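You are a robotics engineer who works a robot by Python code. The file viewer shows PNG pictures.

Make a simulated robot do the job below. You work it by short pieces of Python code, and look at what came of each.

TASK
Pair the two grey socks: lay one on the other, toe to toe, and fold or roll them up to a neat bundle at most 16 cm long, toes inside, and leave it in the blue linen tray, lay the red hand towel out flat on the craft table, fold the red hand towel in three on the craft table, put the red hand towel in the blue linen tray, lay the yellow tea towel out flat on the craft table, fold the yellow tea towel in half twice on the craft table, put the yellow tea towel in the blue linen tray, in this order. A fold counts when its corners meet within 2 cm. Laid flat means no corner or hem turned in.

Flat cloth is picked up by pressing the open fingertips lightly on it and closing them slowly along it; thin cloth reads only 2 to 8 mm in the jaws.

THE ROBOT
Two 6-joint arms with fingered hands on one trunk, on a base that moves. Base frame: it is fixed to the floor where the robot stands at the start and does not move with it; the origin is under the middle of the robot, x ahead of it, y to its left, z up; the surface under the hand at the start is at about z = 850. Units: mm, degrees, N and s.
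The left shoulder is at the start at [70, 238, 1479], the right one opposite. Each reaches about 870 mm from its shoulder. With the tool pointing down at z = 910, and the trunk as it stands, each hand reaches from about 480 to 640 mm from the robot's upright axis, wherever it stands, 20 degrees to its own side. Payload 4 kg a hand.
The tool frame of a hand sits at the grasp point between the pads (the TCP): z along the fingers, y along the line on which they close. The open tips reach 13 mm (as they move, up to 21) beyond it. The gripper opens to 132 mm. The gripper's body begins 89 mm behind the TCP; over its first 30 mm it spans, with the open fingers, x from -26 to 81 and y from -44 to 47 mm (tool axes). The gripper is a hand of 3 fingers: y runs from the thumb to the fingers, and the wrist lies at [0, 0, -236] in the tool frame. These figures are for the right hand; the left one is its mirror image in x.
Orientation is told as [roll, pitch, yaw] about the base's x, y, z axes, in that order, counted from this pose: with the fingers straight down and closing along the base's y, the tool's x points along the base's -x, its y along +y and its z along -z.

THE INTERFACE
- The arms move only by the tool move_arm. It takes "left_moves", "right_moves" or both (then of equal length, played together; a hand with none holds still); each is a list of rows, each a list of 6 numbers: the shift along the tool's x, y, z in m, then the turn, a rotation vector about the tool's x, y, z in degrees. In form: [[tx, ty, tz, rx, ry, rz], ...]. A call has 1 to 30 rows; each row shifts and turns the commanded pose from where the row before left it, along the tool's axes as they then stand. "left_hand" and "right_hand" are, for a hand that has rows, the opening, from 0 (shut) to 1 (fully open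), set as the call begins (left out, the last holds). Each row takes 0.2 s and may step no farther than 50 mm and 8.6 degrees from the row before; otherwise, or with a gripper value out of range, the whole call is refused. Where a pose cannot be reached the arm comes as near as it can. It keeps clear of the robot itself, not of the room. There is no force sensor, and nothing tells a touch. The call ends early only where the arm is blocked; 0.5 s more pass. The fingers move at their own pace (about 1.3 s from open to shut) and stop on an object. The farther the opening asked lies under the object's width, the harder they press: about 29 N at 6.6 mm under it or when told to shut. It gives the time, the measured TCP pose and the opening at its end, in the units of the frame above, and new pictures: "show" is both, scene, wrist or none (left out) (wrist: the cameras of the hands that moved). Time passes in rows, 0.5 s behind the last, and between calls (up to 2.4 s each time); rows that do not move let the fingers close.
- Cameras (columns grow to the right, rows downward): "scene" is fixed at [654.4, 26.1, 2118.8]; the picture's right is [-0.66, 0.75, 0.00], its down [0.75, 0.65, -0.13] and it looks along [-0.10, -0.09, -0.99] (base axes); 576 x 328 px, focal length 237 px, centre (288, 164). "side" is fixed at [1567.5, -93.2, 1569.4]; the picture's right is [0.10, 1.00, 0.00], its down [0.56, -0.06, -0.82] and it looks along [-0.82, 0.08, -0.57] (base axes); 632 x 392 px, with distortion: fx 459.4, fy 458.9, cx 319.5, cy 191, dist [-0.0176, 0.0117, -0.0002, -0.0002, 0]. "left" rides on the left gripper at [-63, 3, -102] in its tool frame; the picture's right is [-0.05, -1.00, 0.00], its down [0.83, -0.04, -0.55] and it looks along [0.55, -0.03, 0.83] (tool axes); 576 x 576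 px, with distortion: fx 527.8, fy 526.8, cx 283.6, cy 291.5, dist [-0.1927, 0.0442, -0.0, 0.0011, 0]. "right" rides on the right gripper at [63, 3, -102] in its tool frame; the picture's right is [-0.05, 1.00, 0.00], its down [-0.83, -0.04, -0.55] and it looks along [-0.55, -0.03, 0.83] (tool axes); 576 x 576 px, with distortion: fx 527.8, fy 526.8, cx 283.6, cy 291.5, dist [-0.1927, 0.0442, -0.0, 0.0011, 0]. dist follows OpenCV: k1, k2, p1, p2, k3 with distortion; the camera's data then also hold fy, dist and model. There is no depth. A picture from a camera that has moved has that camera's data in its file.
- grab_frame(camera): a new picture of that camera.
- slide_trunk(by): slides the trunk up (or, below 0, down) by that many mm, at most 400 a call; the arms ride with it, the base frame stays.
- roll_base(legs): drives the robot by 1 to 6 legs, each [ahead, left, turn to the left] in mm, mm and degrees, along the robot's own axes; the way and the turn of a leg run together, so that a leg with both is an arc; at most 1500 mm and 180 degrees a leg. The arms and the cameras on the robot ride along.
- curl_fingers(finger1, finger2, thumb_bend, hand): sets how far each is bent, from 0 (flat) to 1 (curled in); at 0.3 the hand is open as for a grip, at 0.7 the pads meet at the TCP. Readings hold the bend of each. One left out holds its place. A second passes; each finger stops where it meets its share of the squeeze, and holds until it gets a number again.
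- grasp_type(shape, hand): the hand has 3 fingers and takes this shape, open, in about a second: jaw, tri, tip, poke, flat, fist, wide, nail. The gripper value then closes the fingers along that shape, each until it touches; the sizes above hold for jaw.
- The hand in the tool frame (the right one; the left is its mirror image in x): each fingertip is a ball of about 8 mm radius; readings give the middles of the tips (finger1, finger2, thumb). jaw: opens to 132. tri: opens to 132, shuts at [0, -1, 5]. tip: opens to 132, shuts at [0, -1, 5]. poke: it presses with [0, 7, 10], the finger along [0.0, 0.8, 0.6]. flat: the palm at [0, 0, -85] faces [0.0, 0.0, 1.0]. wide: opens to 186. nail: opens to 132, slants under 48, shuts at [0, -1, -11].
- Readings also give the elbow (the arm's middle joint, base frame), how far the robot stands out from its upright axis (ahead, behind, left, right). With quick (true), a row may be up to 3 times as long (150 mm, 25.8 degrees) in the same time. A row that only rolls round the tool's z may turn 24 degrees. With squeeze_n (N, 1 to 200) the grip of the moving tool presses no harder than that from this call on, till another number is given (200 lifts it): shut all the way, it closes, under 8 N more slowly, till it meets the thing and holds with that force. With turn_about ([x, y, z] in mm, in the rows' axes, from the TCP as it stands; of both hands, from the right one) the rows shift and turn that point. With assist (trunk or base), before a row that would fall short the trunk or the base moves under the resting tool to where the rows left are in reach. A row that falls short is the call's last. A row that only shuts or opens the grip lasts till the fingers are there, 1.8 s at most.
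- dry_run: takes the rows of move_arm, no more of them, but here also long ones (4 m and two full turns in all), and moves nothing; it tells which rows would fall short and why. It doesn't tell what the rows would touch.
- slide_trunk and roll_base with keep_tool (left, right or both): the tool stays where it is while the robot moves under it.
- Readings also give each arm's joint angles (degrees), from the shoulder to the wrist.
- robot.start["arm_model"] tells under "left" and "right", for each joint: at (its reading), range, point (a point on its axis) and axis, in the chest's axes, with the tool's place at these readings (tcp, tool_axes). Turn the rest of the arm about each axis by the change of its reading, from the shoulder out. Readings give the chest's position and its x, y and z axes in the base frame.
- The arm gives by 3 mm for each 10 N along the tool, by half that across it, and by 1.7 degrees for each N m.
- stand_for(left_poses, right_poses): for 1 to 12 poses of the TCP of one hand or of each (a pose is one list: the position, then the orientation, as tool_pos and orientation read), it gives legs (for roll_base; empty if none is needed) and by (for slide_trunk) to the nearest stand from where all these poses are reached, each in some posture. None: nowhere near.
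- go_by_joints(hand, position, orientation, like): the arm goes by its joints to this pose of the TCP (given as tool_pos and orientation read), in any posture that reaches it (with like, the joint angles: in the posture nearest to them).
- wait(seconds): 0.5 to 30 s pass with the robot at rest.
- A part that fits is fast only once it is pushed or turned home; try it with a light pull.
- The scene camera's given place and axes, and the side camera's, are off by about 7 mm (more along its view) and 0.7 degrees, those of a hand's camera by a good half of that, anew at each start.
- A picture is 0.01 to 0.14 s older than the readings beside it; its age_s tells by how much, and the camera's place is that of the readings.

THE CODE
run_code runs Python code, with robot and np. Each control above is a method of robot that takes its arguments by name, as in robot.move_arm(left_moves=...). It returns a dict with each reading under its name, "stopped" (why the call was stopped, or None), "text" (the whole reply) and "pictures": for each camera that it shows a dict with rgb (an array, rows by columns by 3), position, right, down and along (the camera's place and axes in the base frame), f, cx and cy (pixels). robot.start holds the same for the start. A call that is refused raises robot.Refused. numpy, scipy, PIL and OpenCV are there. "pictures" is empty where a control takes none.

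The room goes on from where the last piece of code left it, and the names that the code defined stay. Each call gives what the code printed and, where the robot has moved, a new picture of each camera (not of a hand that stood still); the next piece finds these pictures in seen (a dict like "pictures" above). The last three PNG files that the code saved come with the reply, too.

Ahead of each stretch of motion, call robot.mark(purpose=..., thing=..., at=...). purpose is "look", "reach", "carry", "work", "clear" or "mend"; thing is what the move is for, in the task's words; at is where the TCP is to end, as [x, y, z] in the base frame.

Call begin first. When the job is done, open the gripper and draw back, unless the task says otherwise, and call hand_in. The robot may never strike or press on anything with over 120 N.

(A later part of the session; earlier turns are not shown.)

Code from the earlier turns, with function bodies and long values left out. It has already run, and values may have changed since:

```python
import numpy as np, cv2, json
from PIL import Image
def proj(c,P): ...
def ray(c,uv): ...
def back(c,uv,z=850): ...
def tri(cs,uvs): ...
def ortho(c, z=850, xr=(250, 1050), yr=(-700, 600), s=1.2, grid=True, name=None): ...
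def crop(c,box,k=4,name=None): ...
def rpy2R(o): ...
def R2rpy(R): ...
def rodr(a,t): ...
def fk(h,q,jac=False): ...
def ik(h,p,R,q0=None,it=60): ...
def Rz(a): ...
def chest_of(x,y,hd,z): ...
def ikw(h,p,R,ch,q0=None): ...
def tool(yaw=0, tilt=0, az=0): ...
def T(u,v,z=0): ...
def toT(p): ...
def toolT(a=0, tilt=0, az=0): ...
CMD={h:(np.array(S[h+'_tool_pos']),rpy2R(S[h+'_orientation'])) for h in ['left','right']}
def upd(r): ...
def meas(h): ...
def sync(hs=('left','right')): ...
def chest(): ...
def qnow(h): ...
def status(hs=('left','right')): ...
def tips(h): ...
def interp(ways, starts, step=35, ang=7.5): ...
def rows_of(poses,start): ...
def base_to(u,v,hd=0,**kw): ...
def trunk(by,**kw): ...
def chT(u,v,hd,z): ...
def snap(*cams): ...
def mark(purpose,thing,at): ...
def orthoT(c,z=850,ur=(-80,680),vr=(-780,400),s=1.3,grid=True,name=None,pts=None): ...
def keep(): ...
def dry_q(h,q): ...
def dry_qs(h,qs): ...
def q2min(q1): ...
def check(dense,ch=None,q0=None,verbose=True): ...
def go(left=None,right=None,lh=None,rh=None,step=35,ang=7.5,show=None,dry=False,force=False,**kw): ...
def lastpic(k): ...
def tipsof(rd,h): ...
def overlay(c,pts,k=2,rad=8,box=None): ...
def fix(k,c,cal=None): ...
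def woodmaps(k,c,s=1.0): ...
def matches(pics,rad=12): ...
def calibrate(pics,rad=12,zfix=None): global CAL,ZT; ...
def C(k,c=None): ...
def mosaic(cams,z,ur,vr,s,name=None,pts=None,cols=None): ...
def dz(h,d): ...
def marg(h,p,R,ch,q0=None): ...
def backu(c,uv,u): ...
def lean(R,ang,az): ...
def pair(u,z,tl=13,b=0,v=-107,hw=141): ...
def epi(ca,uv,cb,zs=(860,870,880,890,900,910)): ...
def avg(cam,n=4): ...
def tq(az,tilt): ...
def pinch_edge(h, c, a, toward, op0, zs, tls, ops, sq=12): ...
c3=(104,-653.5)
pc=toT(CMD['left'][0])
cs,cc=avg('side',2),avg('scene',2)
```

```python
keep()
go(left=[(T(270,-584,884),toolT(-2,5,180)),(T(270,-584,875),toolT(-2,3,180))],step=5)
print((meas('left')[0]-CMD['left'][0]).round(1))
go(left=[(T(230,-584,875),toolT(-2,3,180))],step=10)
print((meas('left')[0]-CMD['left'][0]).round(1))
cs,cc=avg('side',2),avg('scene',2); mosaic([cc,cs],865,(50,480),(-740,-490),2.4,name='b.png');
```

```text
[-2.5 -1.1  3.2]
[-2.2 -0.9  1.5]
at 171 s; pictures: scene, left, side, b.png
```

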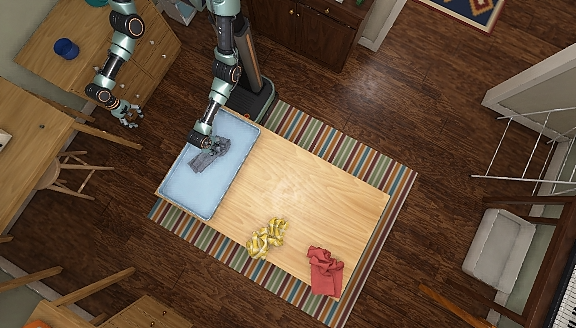

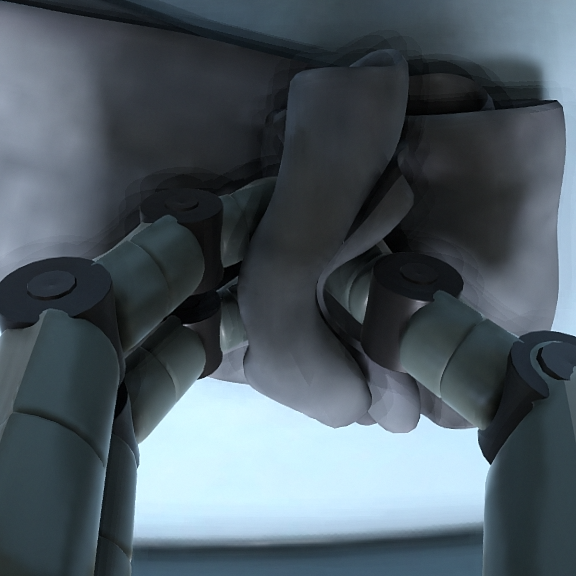

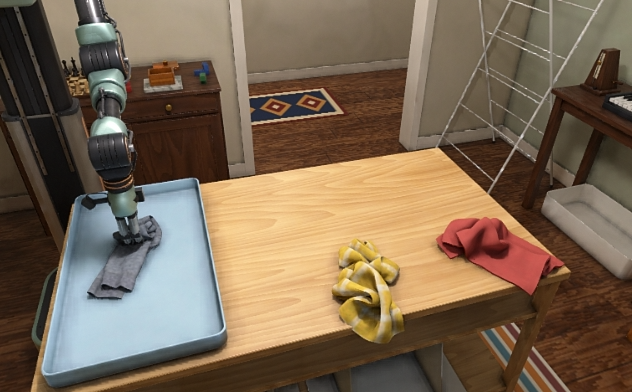

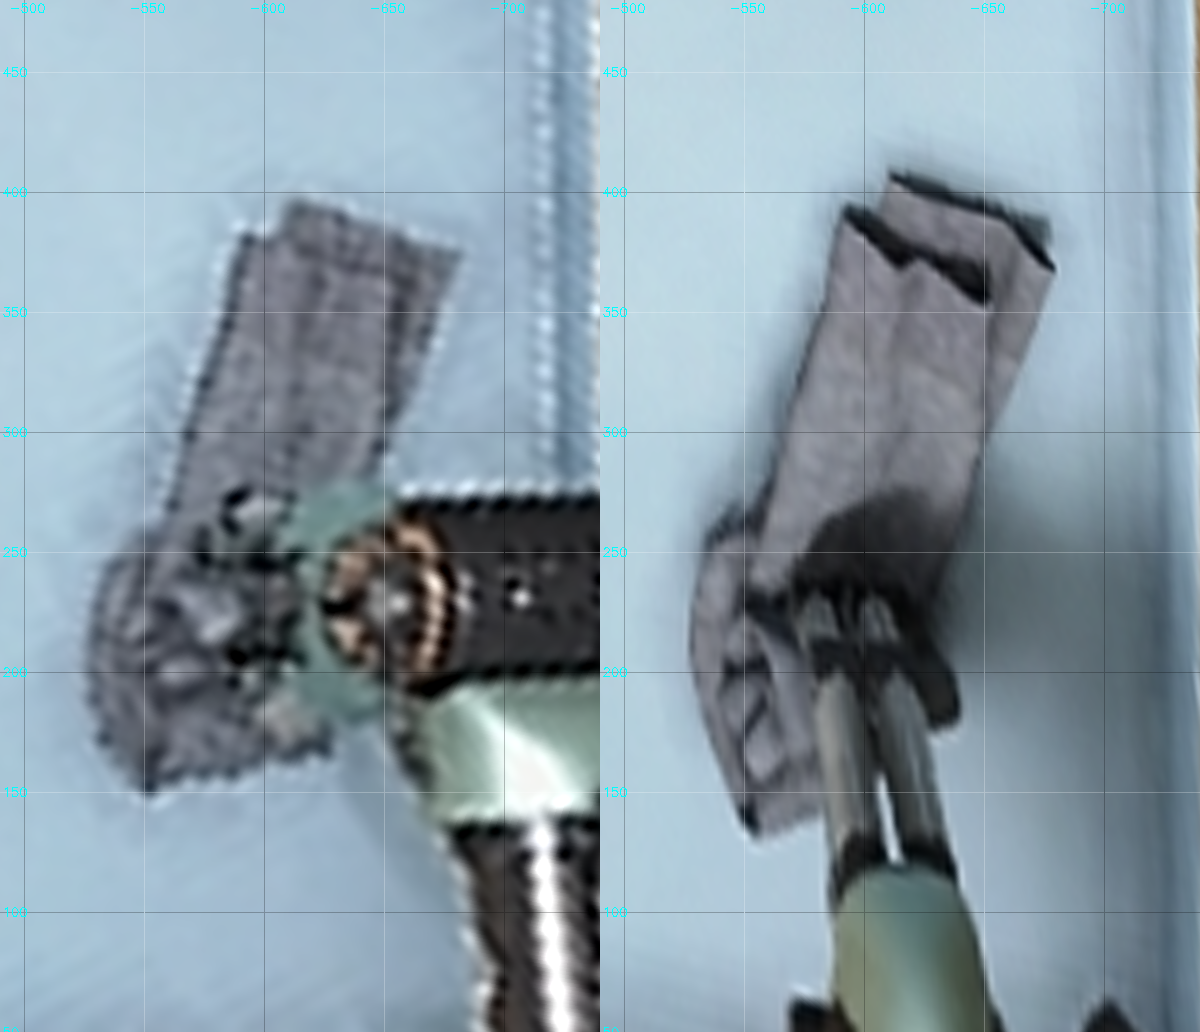

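```python
keep()
go(left=[(T(130,-570,875),toolT(4,3,180))],step=14)
mark('clear','toes of the two grey socks',T(150,-572,950))
go(left=[(T(132,-570,880),toolT(4,6,180)),(T(138,-570,895),toolT(4,8,180)),(T(150,-572,945),toolT(4,4,180))],step=[4,7,25],lh=0.34)
mark('reach','cuffs of the two grey socks',T(262,-620,915))
go(left=[(T(255,-612,920),toolT(-14))],step=40,lh=0.46)
cs,cc,cl=avg('side',2),avg('scene',2),avg('left',1); mosaic([cc,cs,cl],862,(20,340),(-720,-490),2.6,name='b.png',pts=toT(tips('left'))); status(['left'])
```

```text
left T [ 251.4 -611.4  918. ] meas-cmd [-3.7 -0.2 -2. ] rot err 0.3 open 60.1 q [ 22.   1.  66.   1. -88. -14.]
base T [-280. -861.] hd 0.1 chest z 1483.1 t 176.6
at 177 s; pictures: scene, left, side, b.png
```

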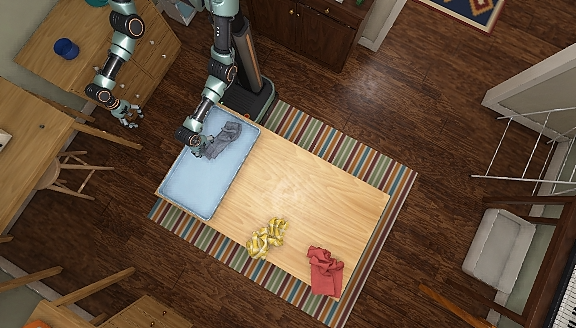

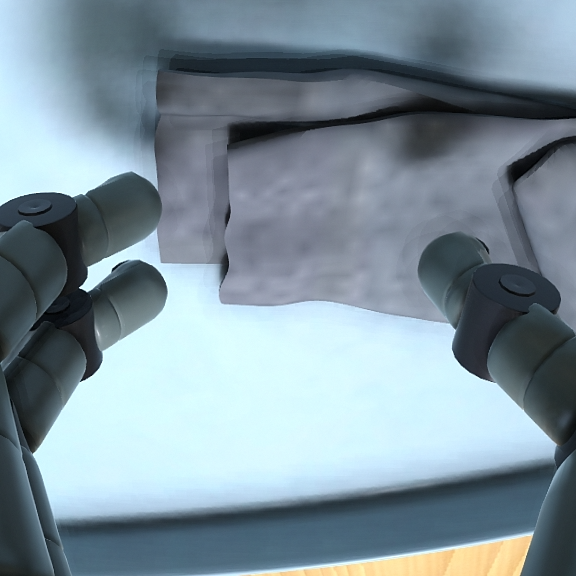

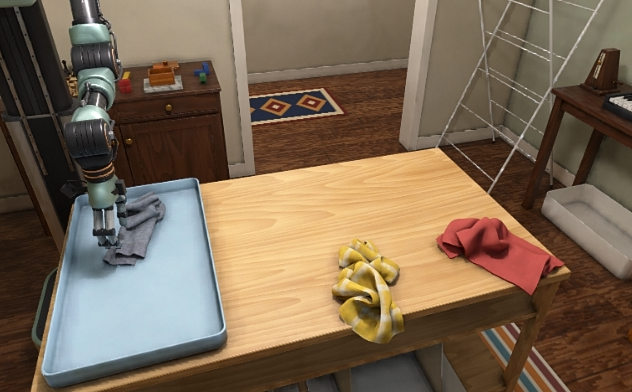

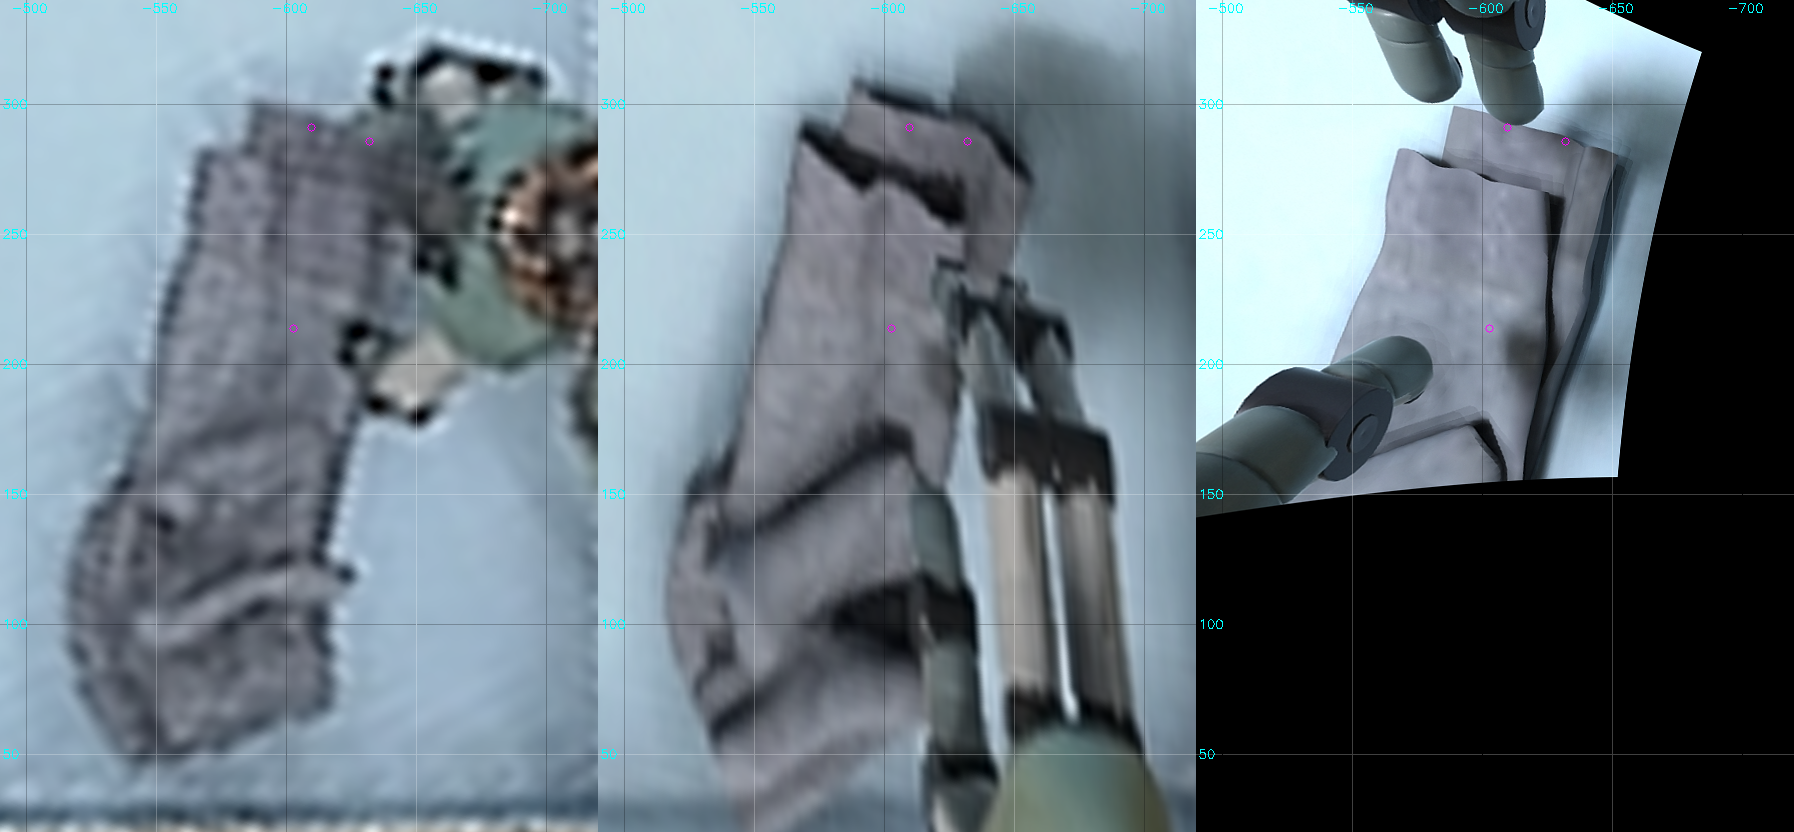

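```python
keep()
c4=(268,-606)
go(left=[(T(*c4,884),toolT(-13,4,167)),(T(*c4,868.5),toolT(-13,5.5,167))],step=[18,5],lh=0.5)
print(toT(tips('left')).round(1),(meas('left')[0]-CMD['left'][0]).round(1))
mark('mend','cuffs of the two grey socks',T(105,-572,900))
pinch_edge('left',c4,-13,167,66,(867.5,867.5,868,869),(6.5,8.5,10,10),(50,34,18,0),14)
```

```text
[[ 302.3 -626.9  864. ]
 [ 307.6 -604.6  863.7]
 [ 225.2 -597.4  872. ]] [-1.1 -1.4  3.9]
53.5 [[293.9, -626.0, 863.8], [299.8, -602.7, 864.2], [228.4, -597.9, 872.2]] [ 3.3 -1.5  4.8]
30.0 [[265.8, -617.4, 861.5], [271.9, -594.0, 861.9], [230.1, -597.9, 867.5]] [-1.9  0.1  0.5]
23.6 [[259.8, -616.2, 862.5], [265.7, -592.2, 862.8], [226.7, -596.3, 870.4]] [0.9 0.2 1.6]
13.6 [[244.2, -612.9, 865.0], [248.4, -588.6, 865.5], [230.0, -597.2, 872.2]] [-2.1 -0.1  1.1]
at 181 s; pictures: scene, left, side
```

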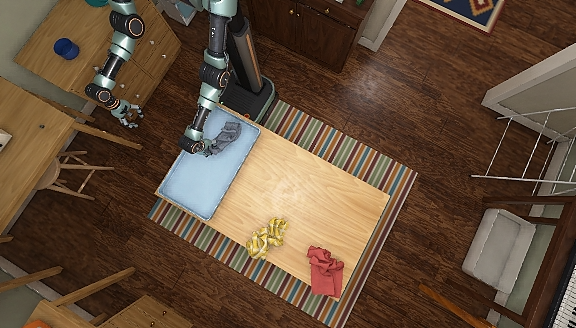

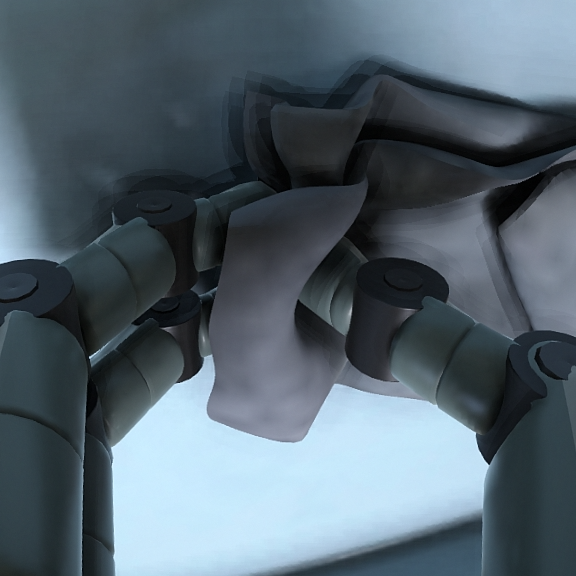

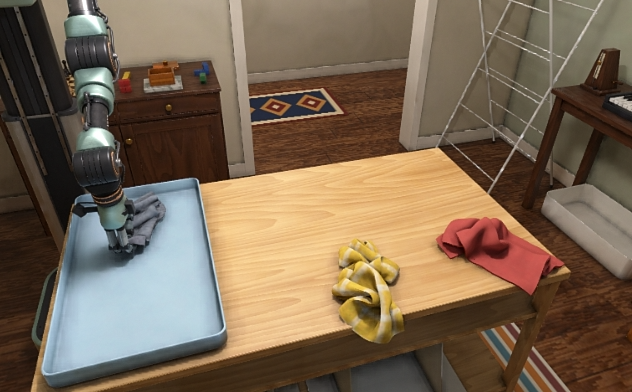

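```python
keep()
go(left=[(T(236,-598,883),toolT(-13,7,167)),(T(220,-594,914),toolT(-10)),(T(190,-586,934),toolT(-6,8,0)),(T(155,-578,934),toolT(-2,15,0)),(T(125,-573,918),toolT(2,20,0)),(T(106,-571,902),toolT(4,22,0))],step=[7,14,14,12,11,10])
status(['left'])
cs,cc=avg('side',2),avg('scene',2); crop(cs,(80,150,200,280),8,'a.png');mosaic([cc,cs],870,(10,260),(-700,-480),3.4,name='b.png');
```

```text
left T [ 101.6 -570.8  902.7] meas-cmd [-4.3 -0.7  0.7] rot err 0.2 open 7.8 q [-21.  11. 107.   9. -63.   8.]
base T [-280. -861.] hd 0.1 chest z 1483.7 t 185.7
at 186 s; pictures: scene, left, side, a.png, b.png
```

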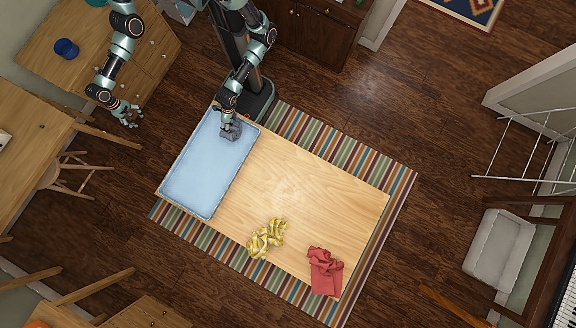

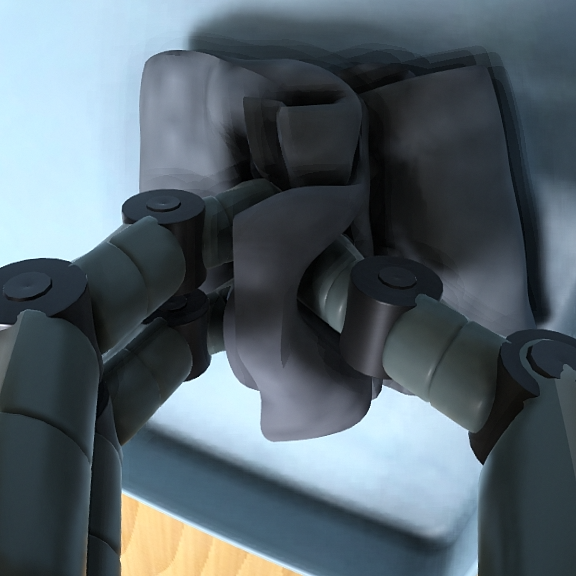

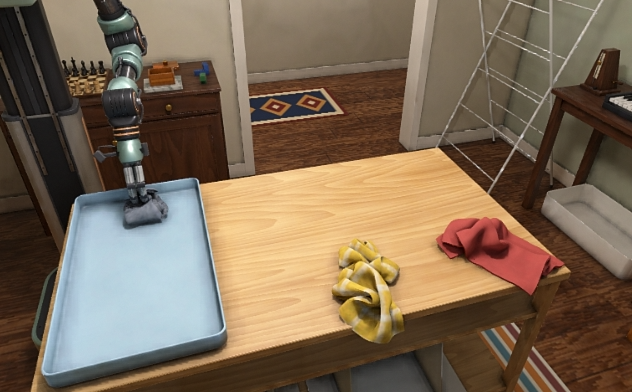

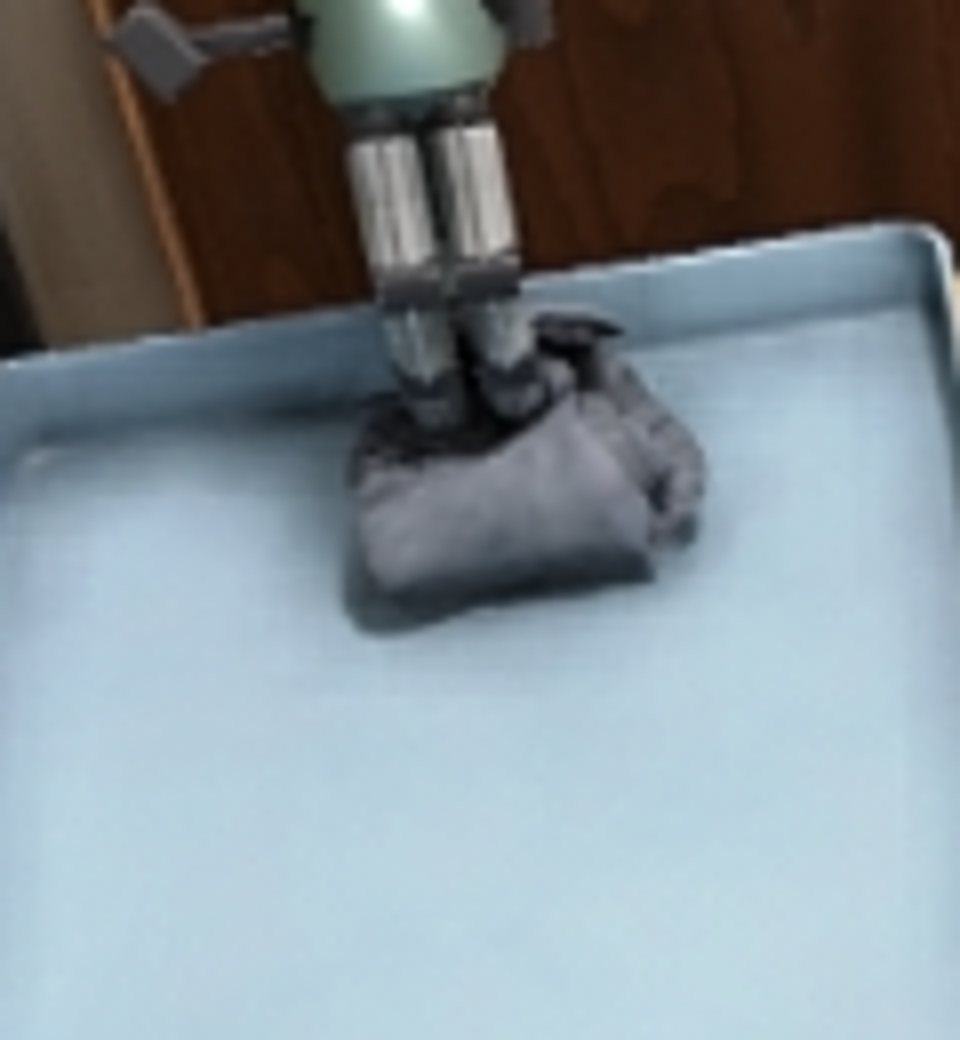

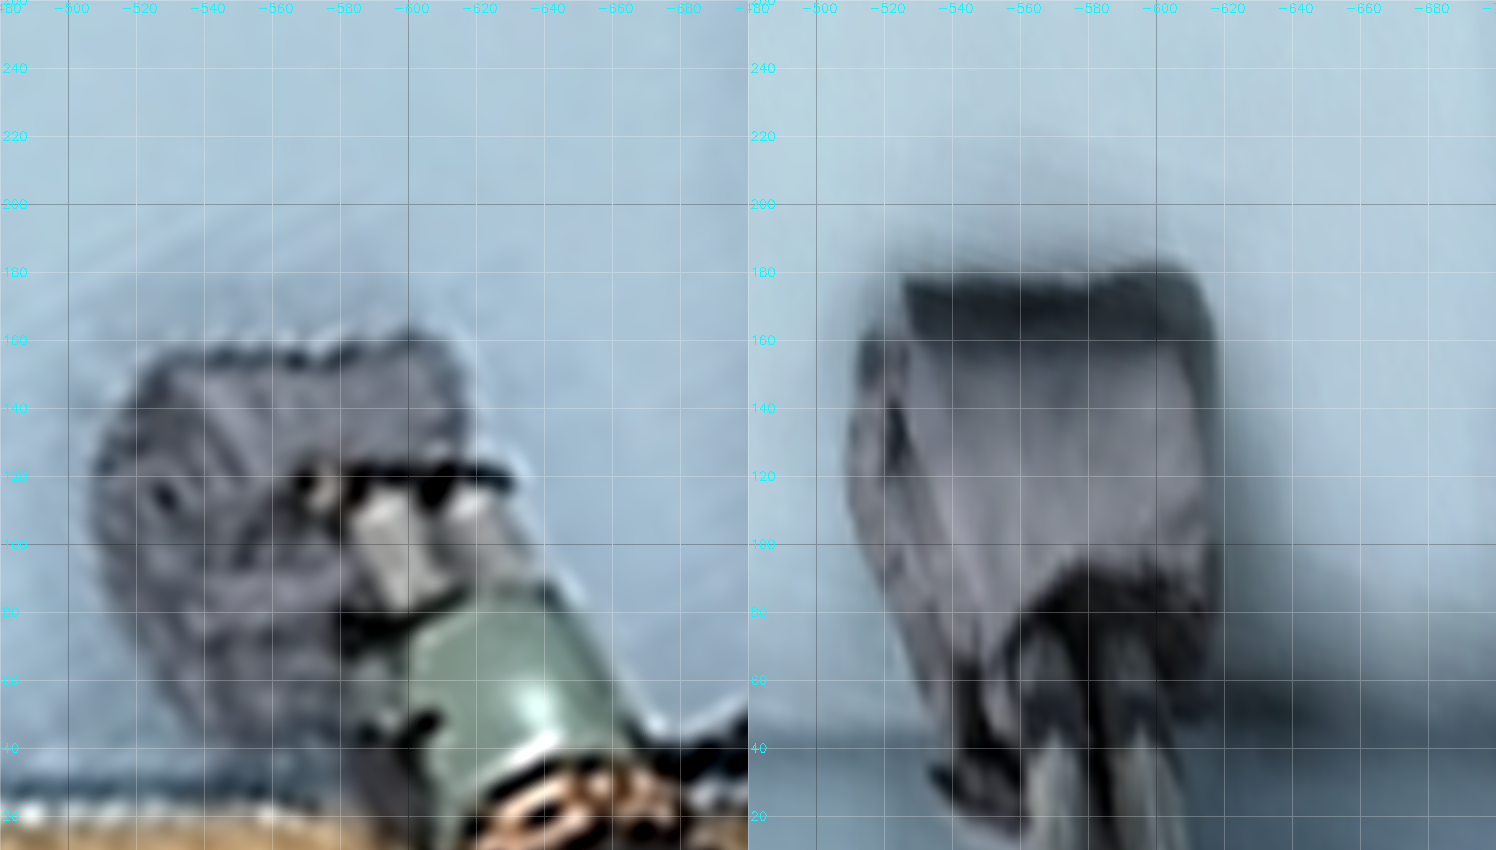

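```python
keep()
mark('clear','sock bundle',T(100,-590,975))
go(left=[(T(102,-571,905),toolT(4,20,0)),(T(88,-571,913),toolT(4,13,0)),(T(86,-571,932),toolT(4,8,0)),(T(100,-600,975),toolT(4,4,0))],step=[3,6,12,25],lh=0.36)
status(['left'])
cs,cc,cl=avg('side',2),avg('scene',2),avg('left',1); crop(cs,(100,170,190,250),12,'a.png');mosaic([cc,cl],878,(10,220),(-680,-470),4,name='b.png');
```

```text
left T [  96.5 -600.4  976.9] meas-cmd [-3.3 -1.1  1.9] rot err 0.1 open 48.0 q [  -9.    6.  114.    6. -101.    6.]
base T [-280. -861.] hd 0.1 chest z 1483.0 t 188.1
at 188 s; pictures: scene, left, side, a.png, b.png
```

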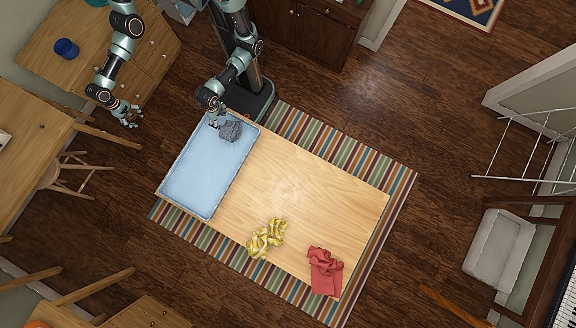

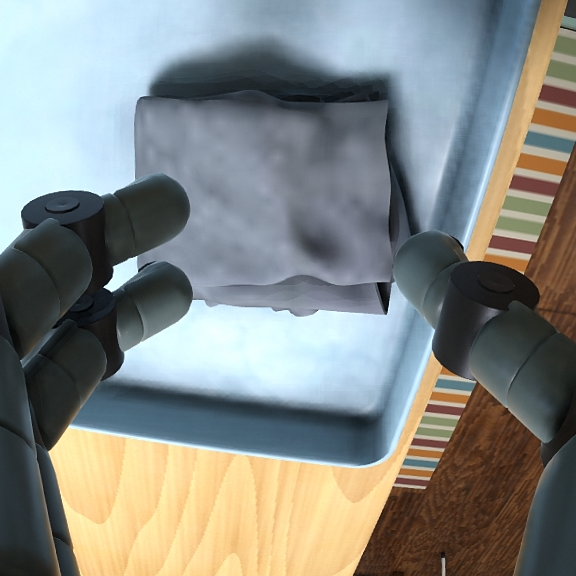

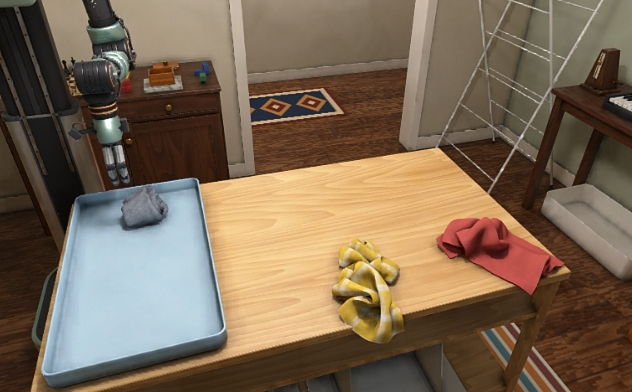

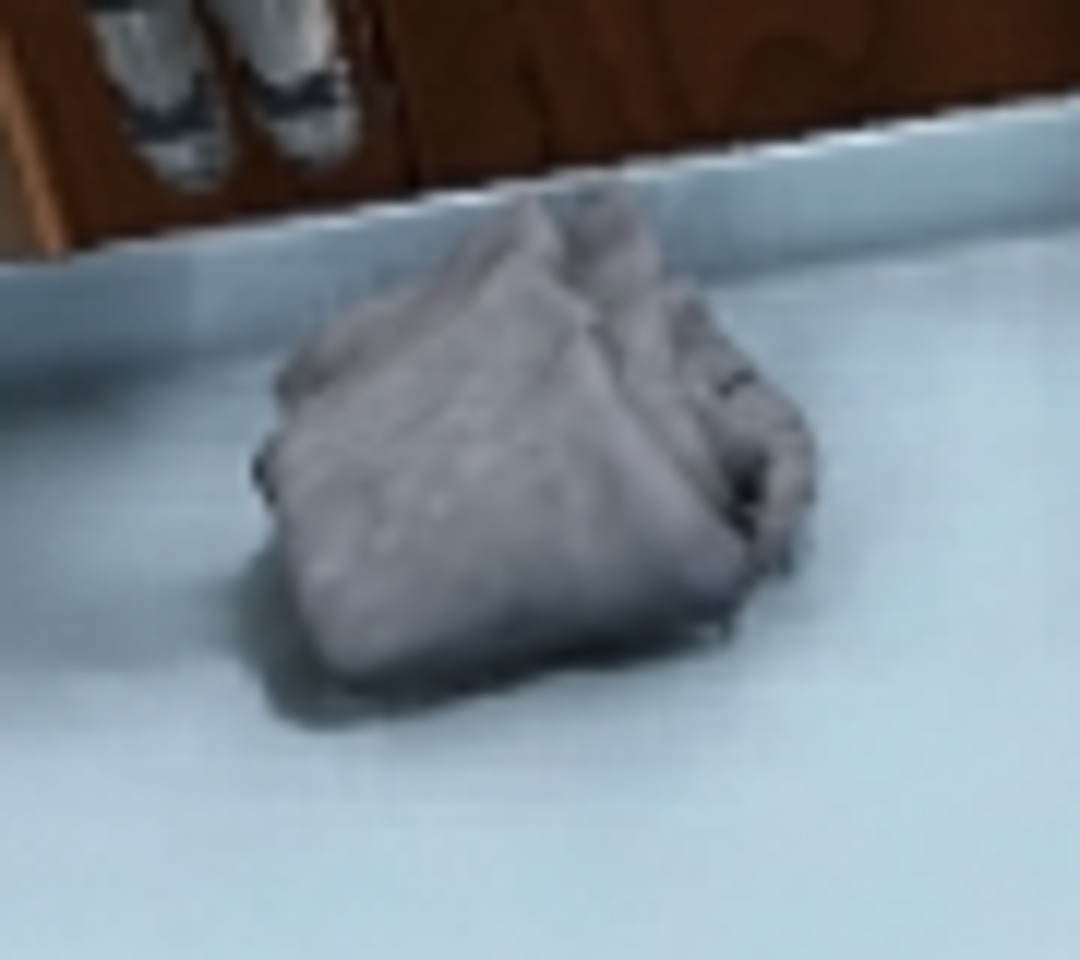

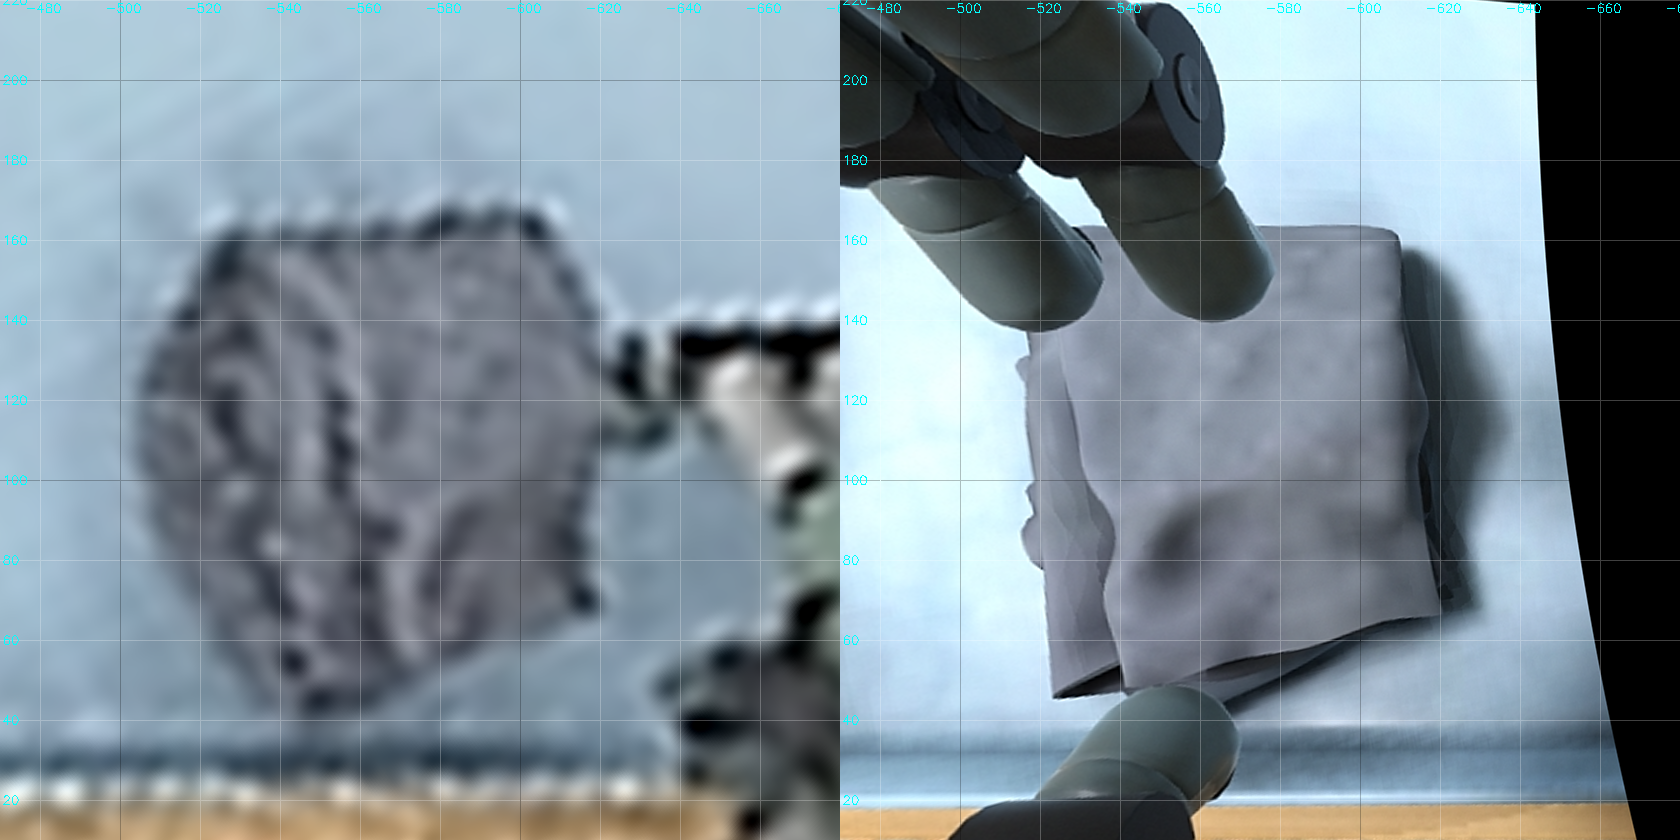

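```python
keep()
mark('reach','red hand towel',T(450,215,1010))
base_to(-282,-10,0)
trunk(-150,keep_tool='both')
go(left=[(T(280,230,1010),toolT(50,18,0)),(T(470,215,1010),toolT(90,35,0))],lh=1,step=45,ang=8.5)
status()
cl=avg('left',2); crop(cl,(0,0,576,576),2.2,'a.png');
```

```text
left T [ 467.4  213.7 1007.8] meas-cmd [-2.3 -1.8 -2.2] rot err 0.2 open 131.8 q [ 37.  -1.  63.  -2. -65.  92.]
right T [ 307.6 -150.2  931.8] meas-cmd [-0.2 -0.2 -0.2] rot err 0.1 open 41.4 q [ 28.  -8.  71.   2. -92.   2.]
base T [-278.   -4.] hd -0.8 chest z 1417.6 t 197.4
at 197 s; pictures: scene, right, left, side, a.png
```

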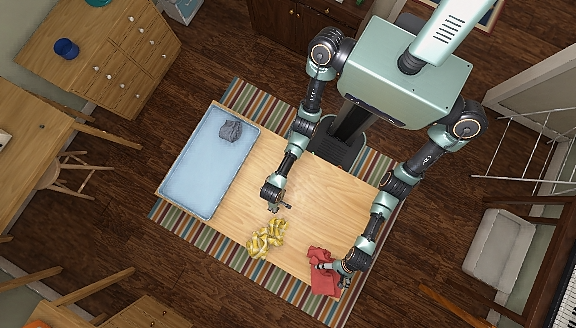

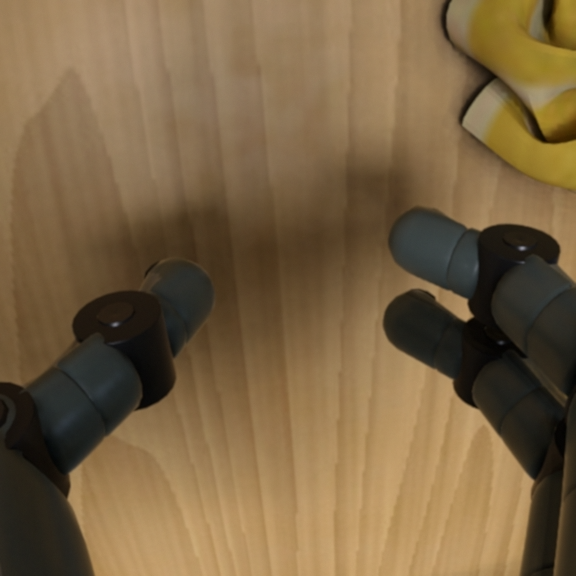

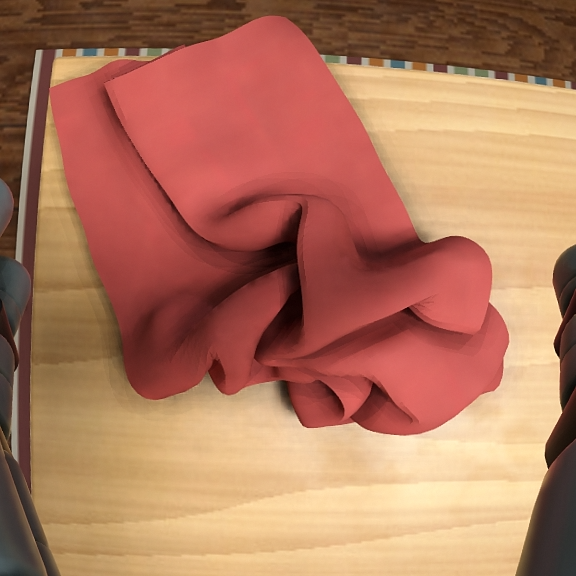

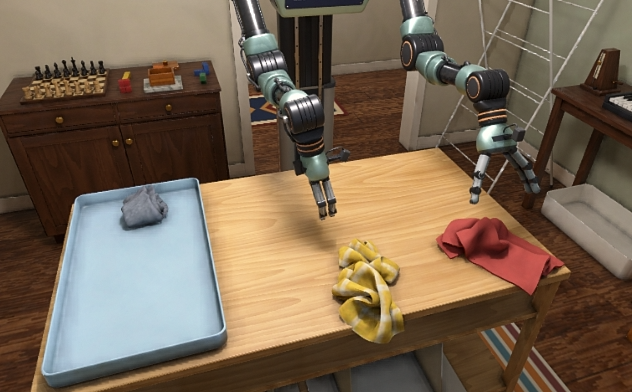

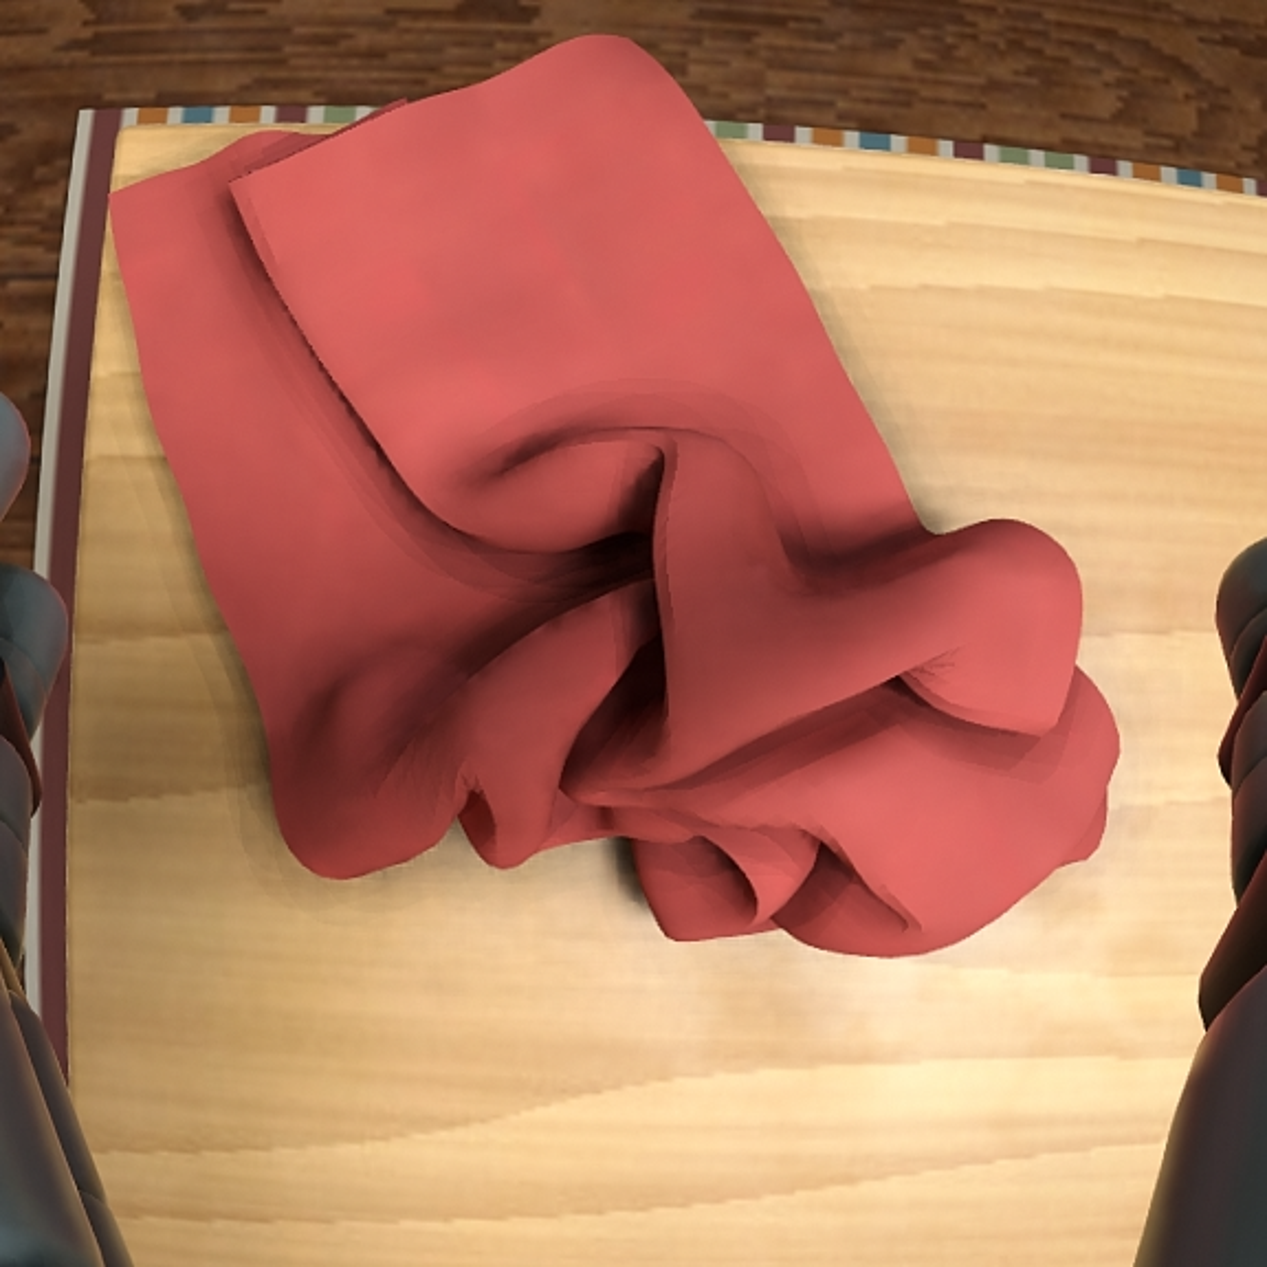

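```python
keep()
cs=avg('side',4)
for nm,a,b in [('Ca',(104.5,83),(550.5,255.8)),('Cb',(50,89),(564.2,264.2))]:
    q,e=tri([cl,cs],[a,b]); print(nm,toT(q).round(1),e)
im=np.array(crop(cs,(430,205,575,300),11))
for uv,col in [((104.5,83),(0,0,255)),((50,89),(0,255,0)),((275,16),(0,255,255)),((303,200),(255,255,0)),((258,360),(255,0,255)),((474,334),(255,255,255)),((470,237),(0,0,0)),((160,185),(0,128,0))]:
    e=epi(cl,uv,cs,(850,860,870,880,890,900,910,920)); print(uv,[(a,b) for a,b,_ in e][::2])
    for z,_,q in e: cv2.circle(im,(int((q[0]+.5-430)*11),int((q[1]+.5-205)*11)),2 if z!=880 else 6,col,1)
Image.fromarray(im).save('a.png')
orthoT(cl,862,(380,660),(60,380),3.6,name='b.png');
```

```text
Ca [564.9 303.2 879.2] [0.8, 0.8]
Cb [573.5 344.5 850.2] [0.4, 0.4]
(104.5, 83) [(850, [577.0, 312.0]), (870, [568.0, 306.0]), (890, [560.0, 299.0]), (910, [552.0, 292.0])]
(50, 89) [(850, [573.0, 344.0]), (870, [565.0, 335.0]), (890, [557.0, 326.0]), (910, [549.0, 317.0])]
(275, 16) [(850, [620.0, 220.0]), (870, [608.0, 220.0]), (890, [597.0, 219.0]), (910, [585.0, 219.0])]
(303, 200) [(850, [514.0, 200.0]), (870, [510.0, 201.0]), (890, [507.0, 203.0]), (910, [503.0, 204.0])]
(258, 360) [(850, [428.0, 220.0]), (870, [431.0, 220.0]), (890, [433.0, 220.0]), (910, [435.0, 220.0])]
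(474, 334) [(850, [446.0, 103.0]), (870, [447.0, 111.0]), (890, [448.0, 120.0]), (910, [449.0, 128.0])]
(470, 237) [(850, [499.0, 107.0]), (870, [497.0, 115.0]), (890, [494.0, 123.0]), (910, [491.0, 131.0])]
(160, 185) [(850, [519.0, 277.0]), (870, [515.0, 272.0]), (890, [511.0, 268.0]), (910, [507.0, 264.0])]
at 197 s; pictures: a.png, b.png
```

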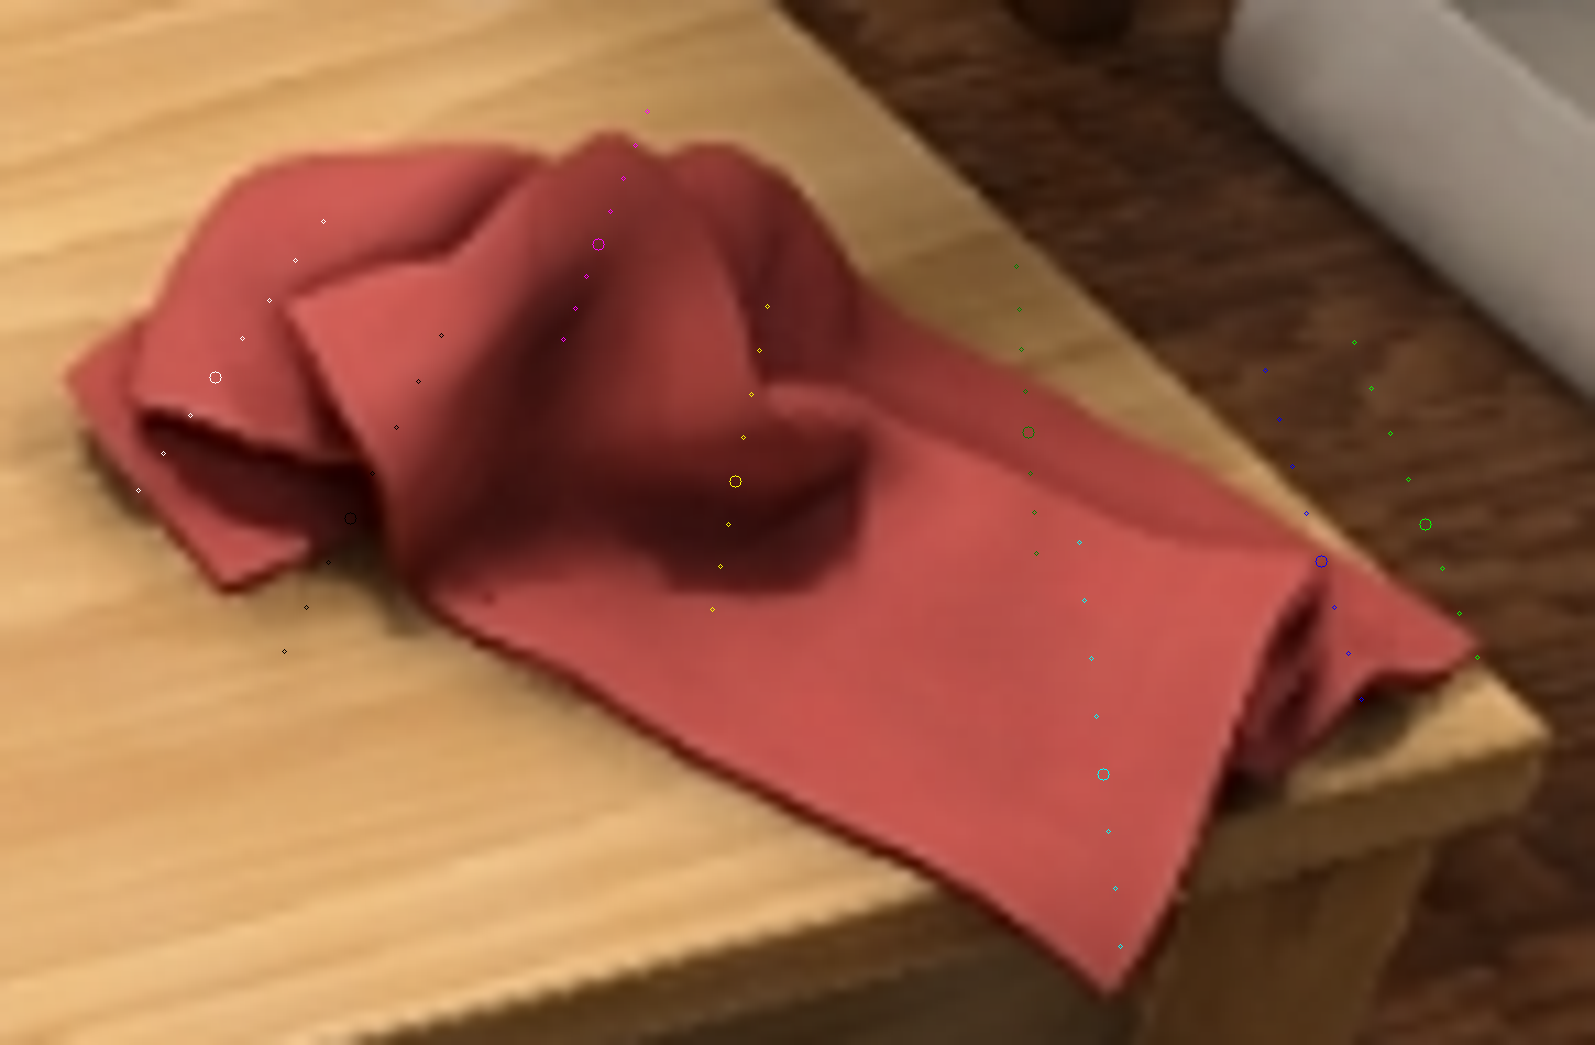

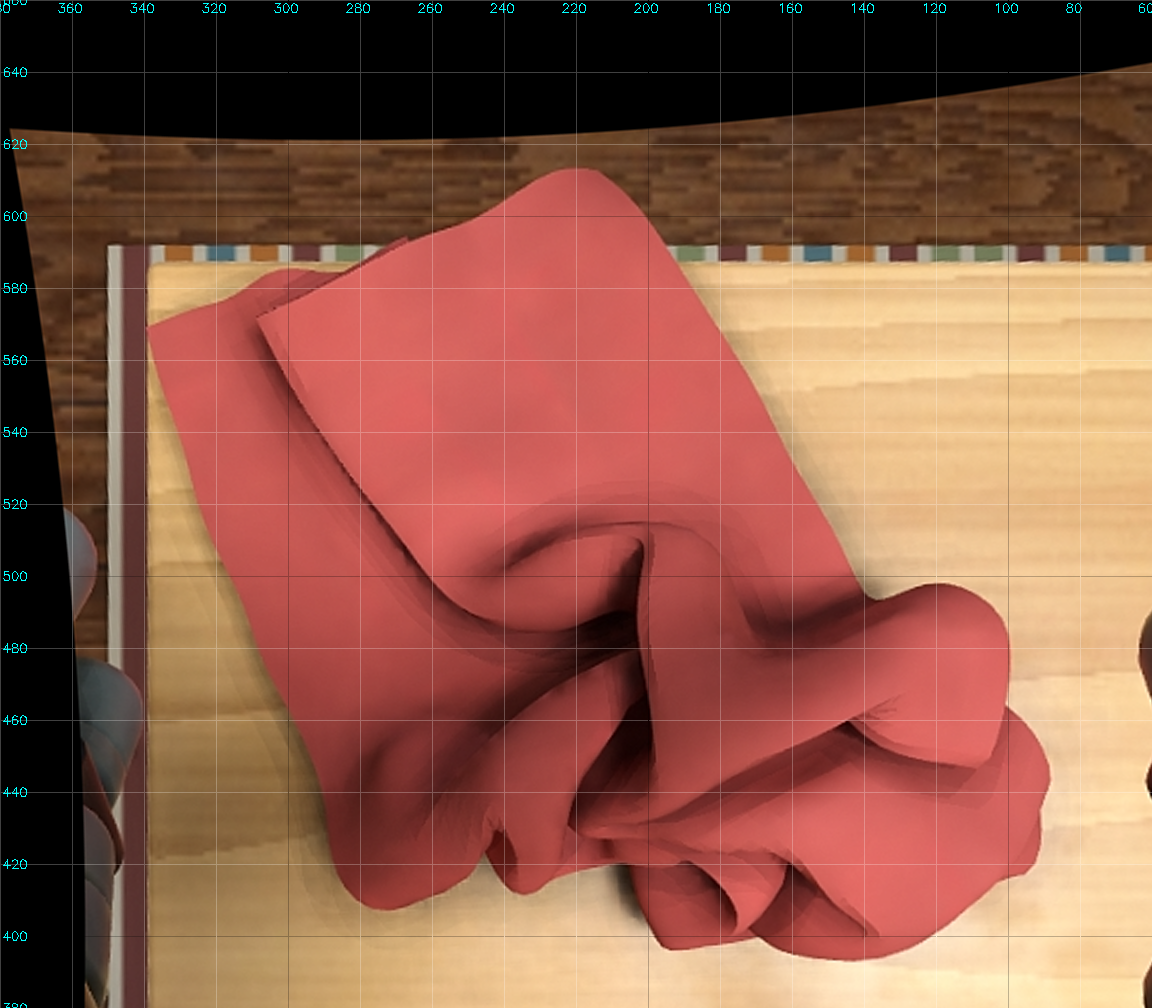

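```python
mark('reach','red hand towel',T(440,195,880))
go(left=[(T(445,198,935),toolT(90,32,0)),(T(442,195,882),toolT(90,32,0))],lh=0.55,step=[25,18],show='wrist')
Image.fromarray(lastpic('left')[1]['rgb']).save('a.png')
go(left=[dz('left',0)],lh=0,squeeze_n=10)
status(['left'])
mark('carry','red hand towel',T(165,125,885))
go(left=[(T(420,190,888),toolT(90,30,0)),(T(300,160,888),toolT(82,20,-8)),(T(175,128,886),toolT(72,12,-40))],step=22)
status(['left'])
cs,cc=avg('side',2),avg('scene',2); mosaic([cc,cs],858,(50,450),(-50,360),2.2,name='b.png');
```

```text
left T [442.9 194.1 883.8] meas-cmd [ 1.1 -0.7  1.8] rot err 0.2 open 39.2 q [ 36.  -3.  42.  -5. -46.  94.]
base T [-278.   -4.] hd -0.8 chest z 1417.1 t 200.2
left 14 rows; bad [(8, 'body0.6'), (9, 'body1.4'), (10, 'body2.4'), (11, 'body3.4'), (12, 'body4.5'), (13, 'body5.8')] qmin [ -3. -15.  52.  -7. -89.  70.] qmax [ 31.  -4. 102.  -6. -52.  94.]
left hand would fall short: row 11, 12, 13, 14 (row 11: the arm would meet the robot's body; short by 11.0 mm and 1.0 degrees; no clear posture reaches the last pose from here; it does with the base -100.0 mm ahead and 0.0 to the left; it does with the tool turned by [-15.0, 1.0, -3.0] degrees about the base axes; with assist the robot looks for a place from which the rows are in reach)
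left fingertips at the last pose, as now bent (base frame): [[529.0, 259.0, 882.0], [506.0, 265.0, 877.0], [511.0, 211.0, 884.0]]
Traceback (most recent call last):
  File "code81", line 8, in <module>
    go(left=[(T(420,190,888),toolT(90,30,0)),(T(300,160,888),toolT(82,20,-8)),(T(175,128,886),toolT(72,12,-40))],step=22)
    ~~^^^^^^^^^^^^^^^^^^^^^^^^^^^^^^^^^^^^^^^^^^^^^^^^^^^^^^^^^^^^^^^^^^^^^^^^^^^^^^^^^^^^^^^^^^^^^^^^^^^^^^^^^^^^^^^^^^^
  File "code11", line 24, in go
    raise RuntimeError('dry run falls short; nothing moved')
RuntimeError: dry run falls short; nothing moved
at 200 s; pictures: scene, left, side, a.png
```

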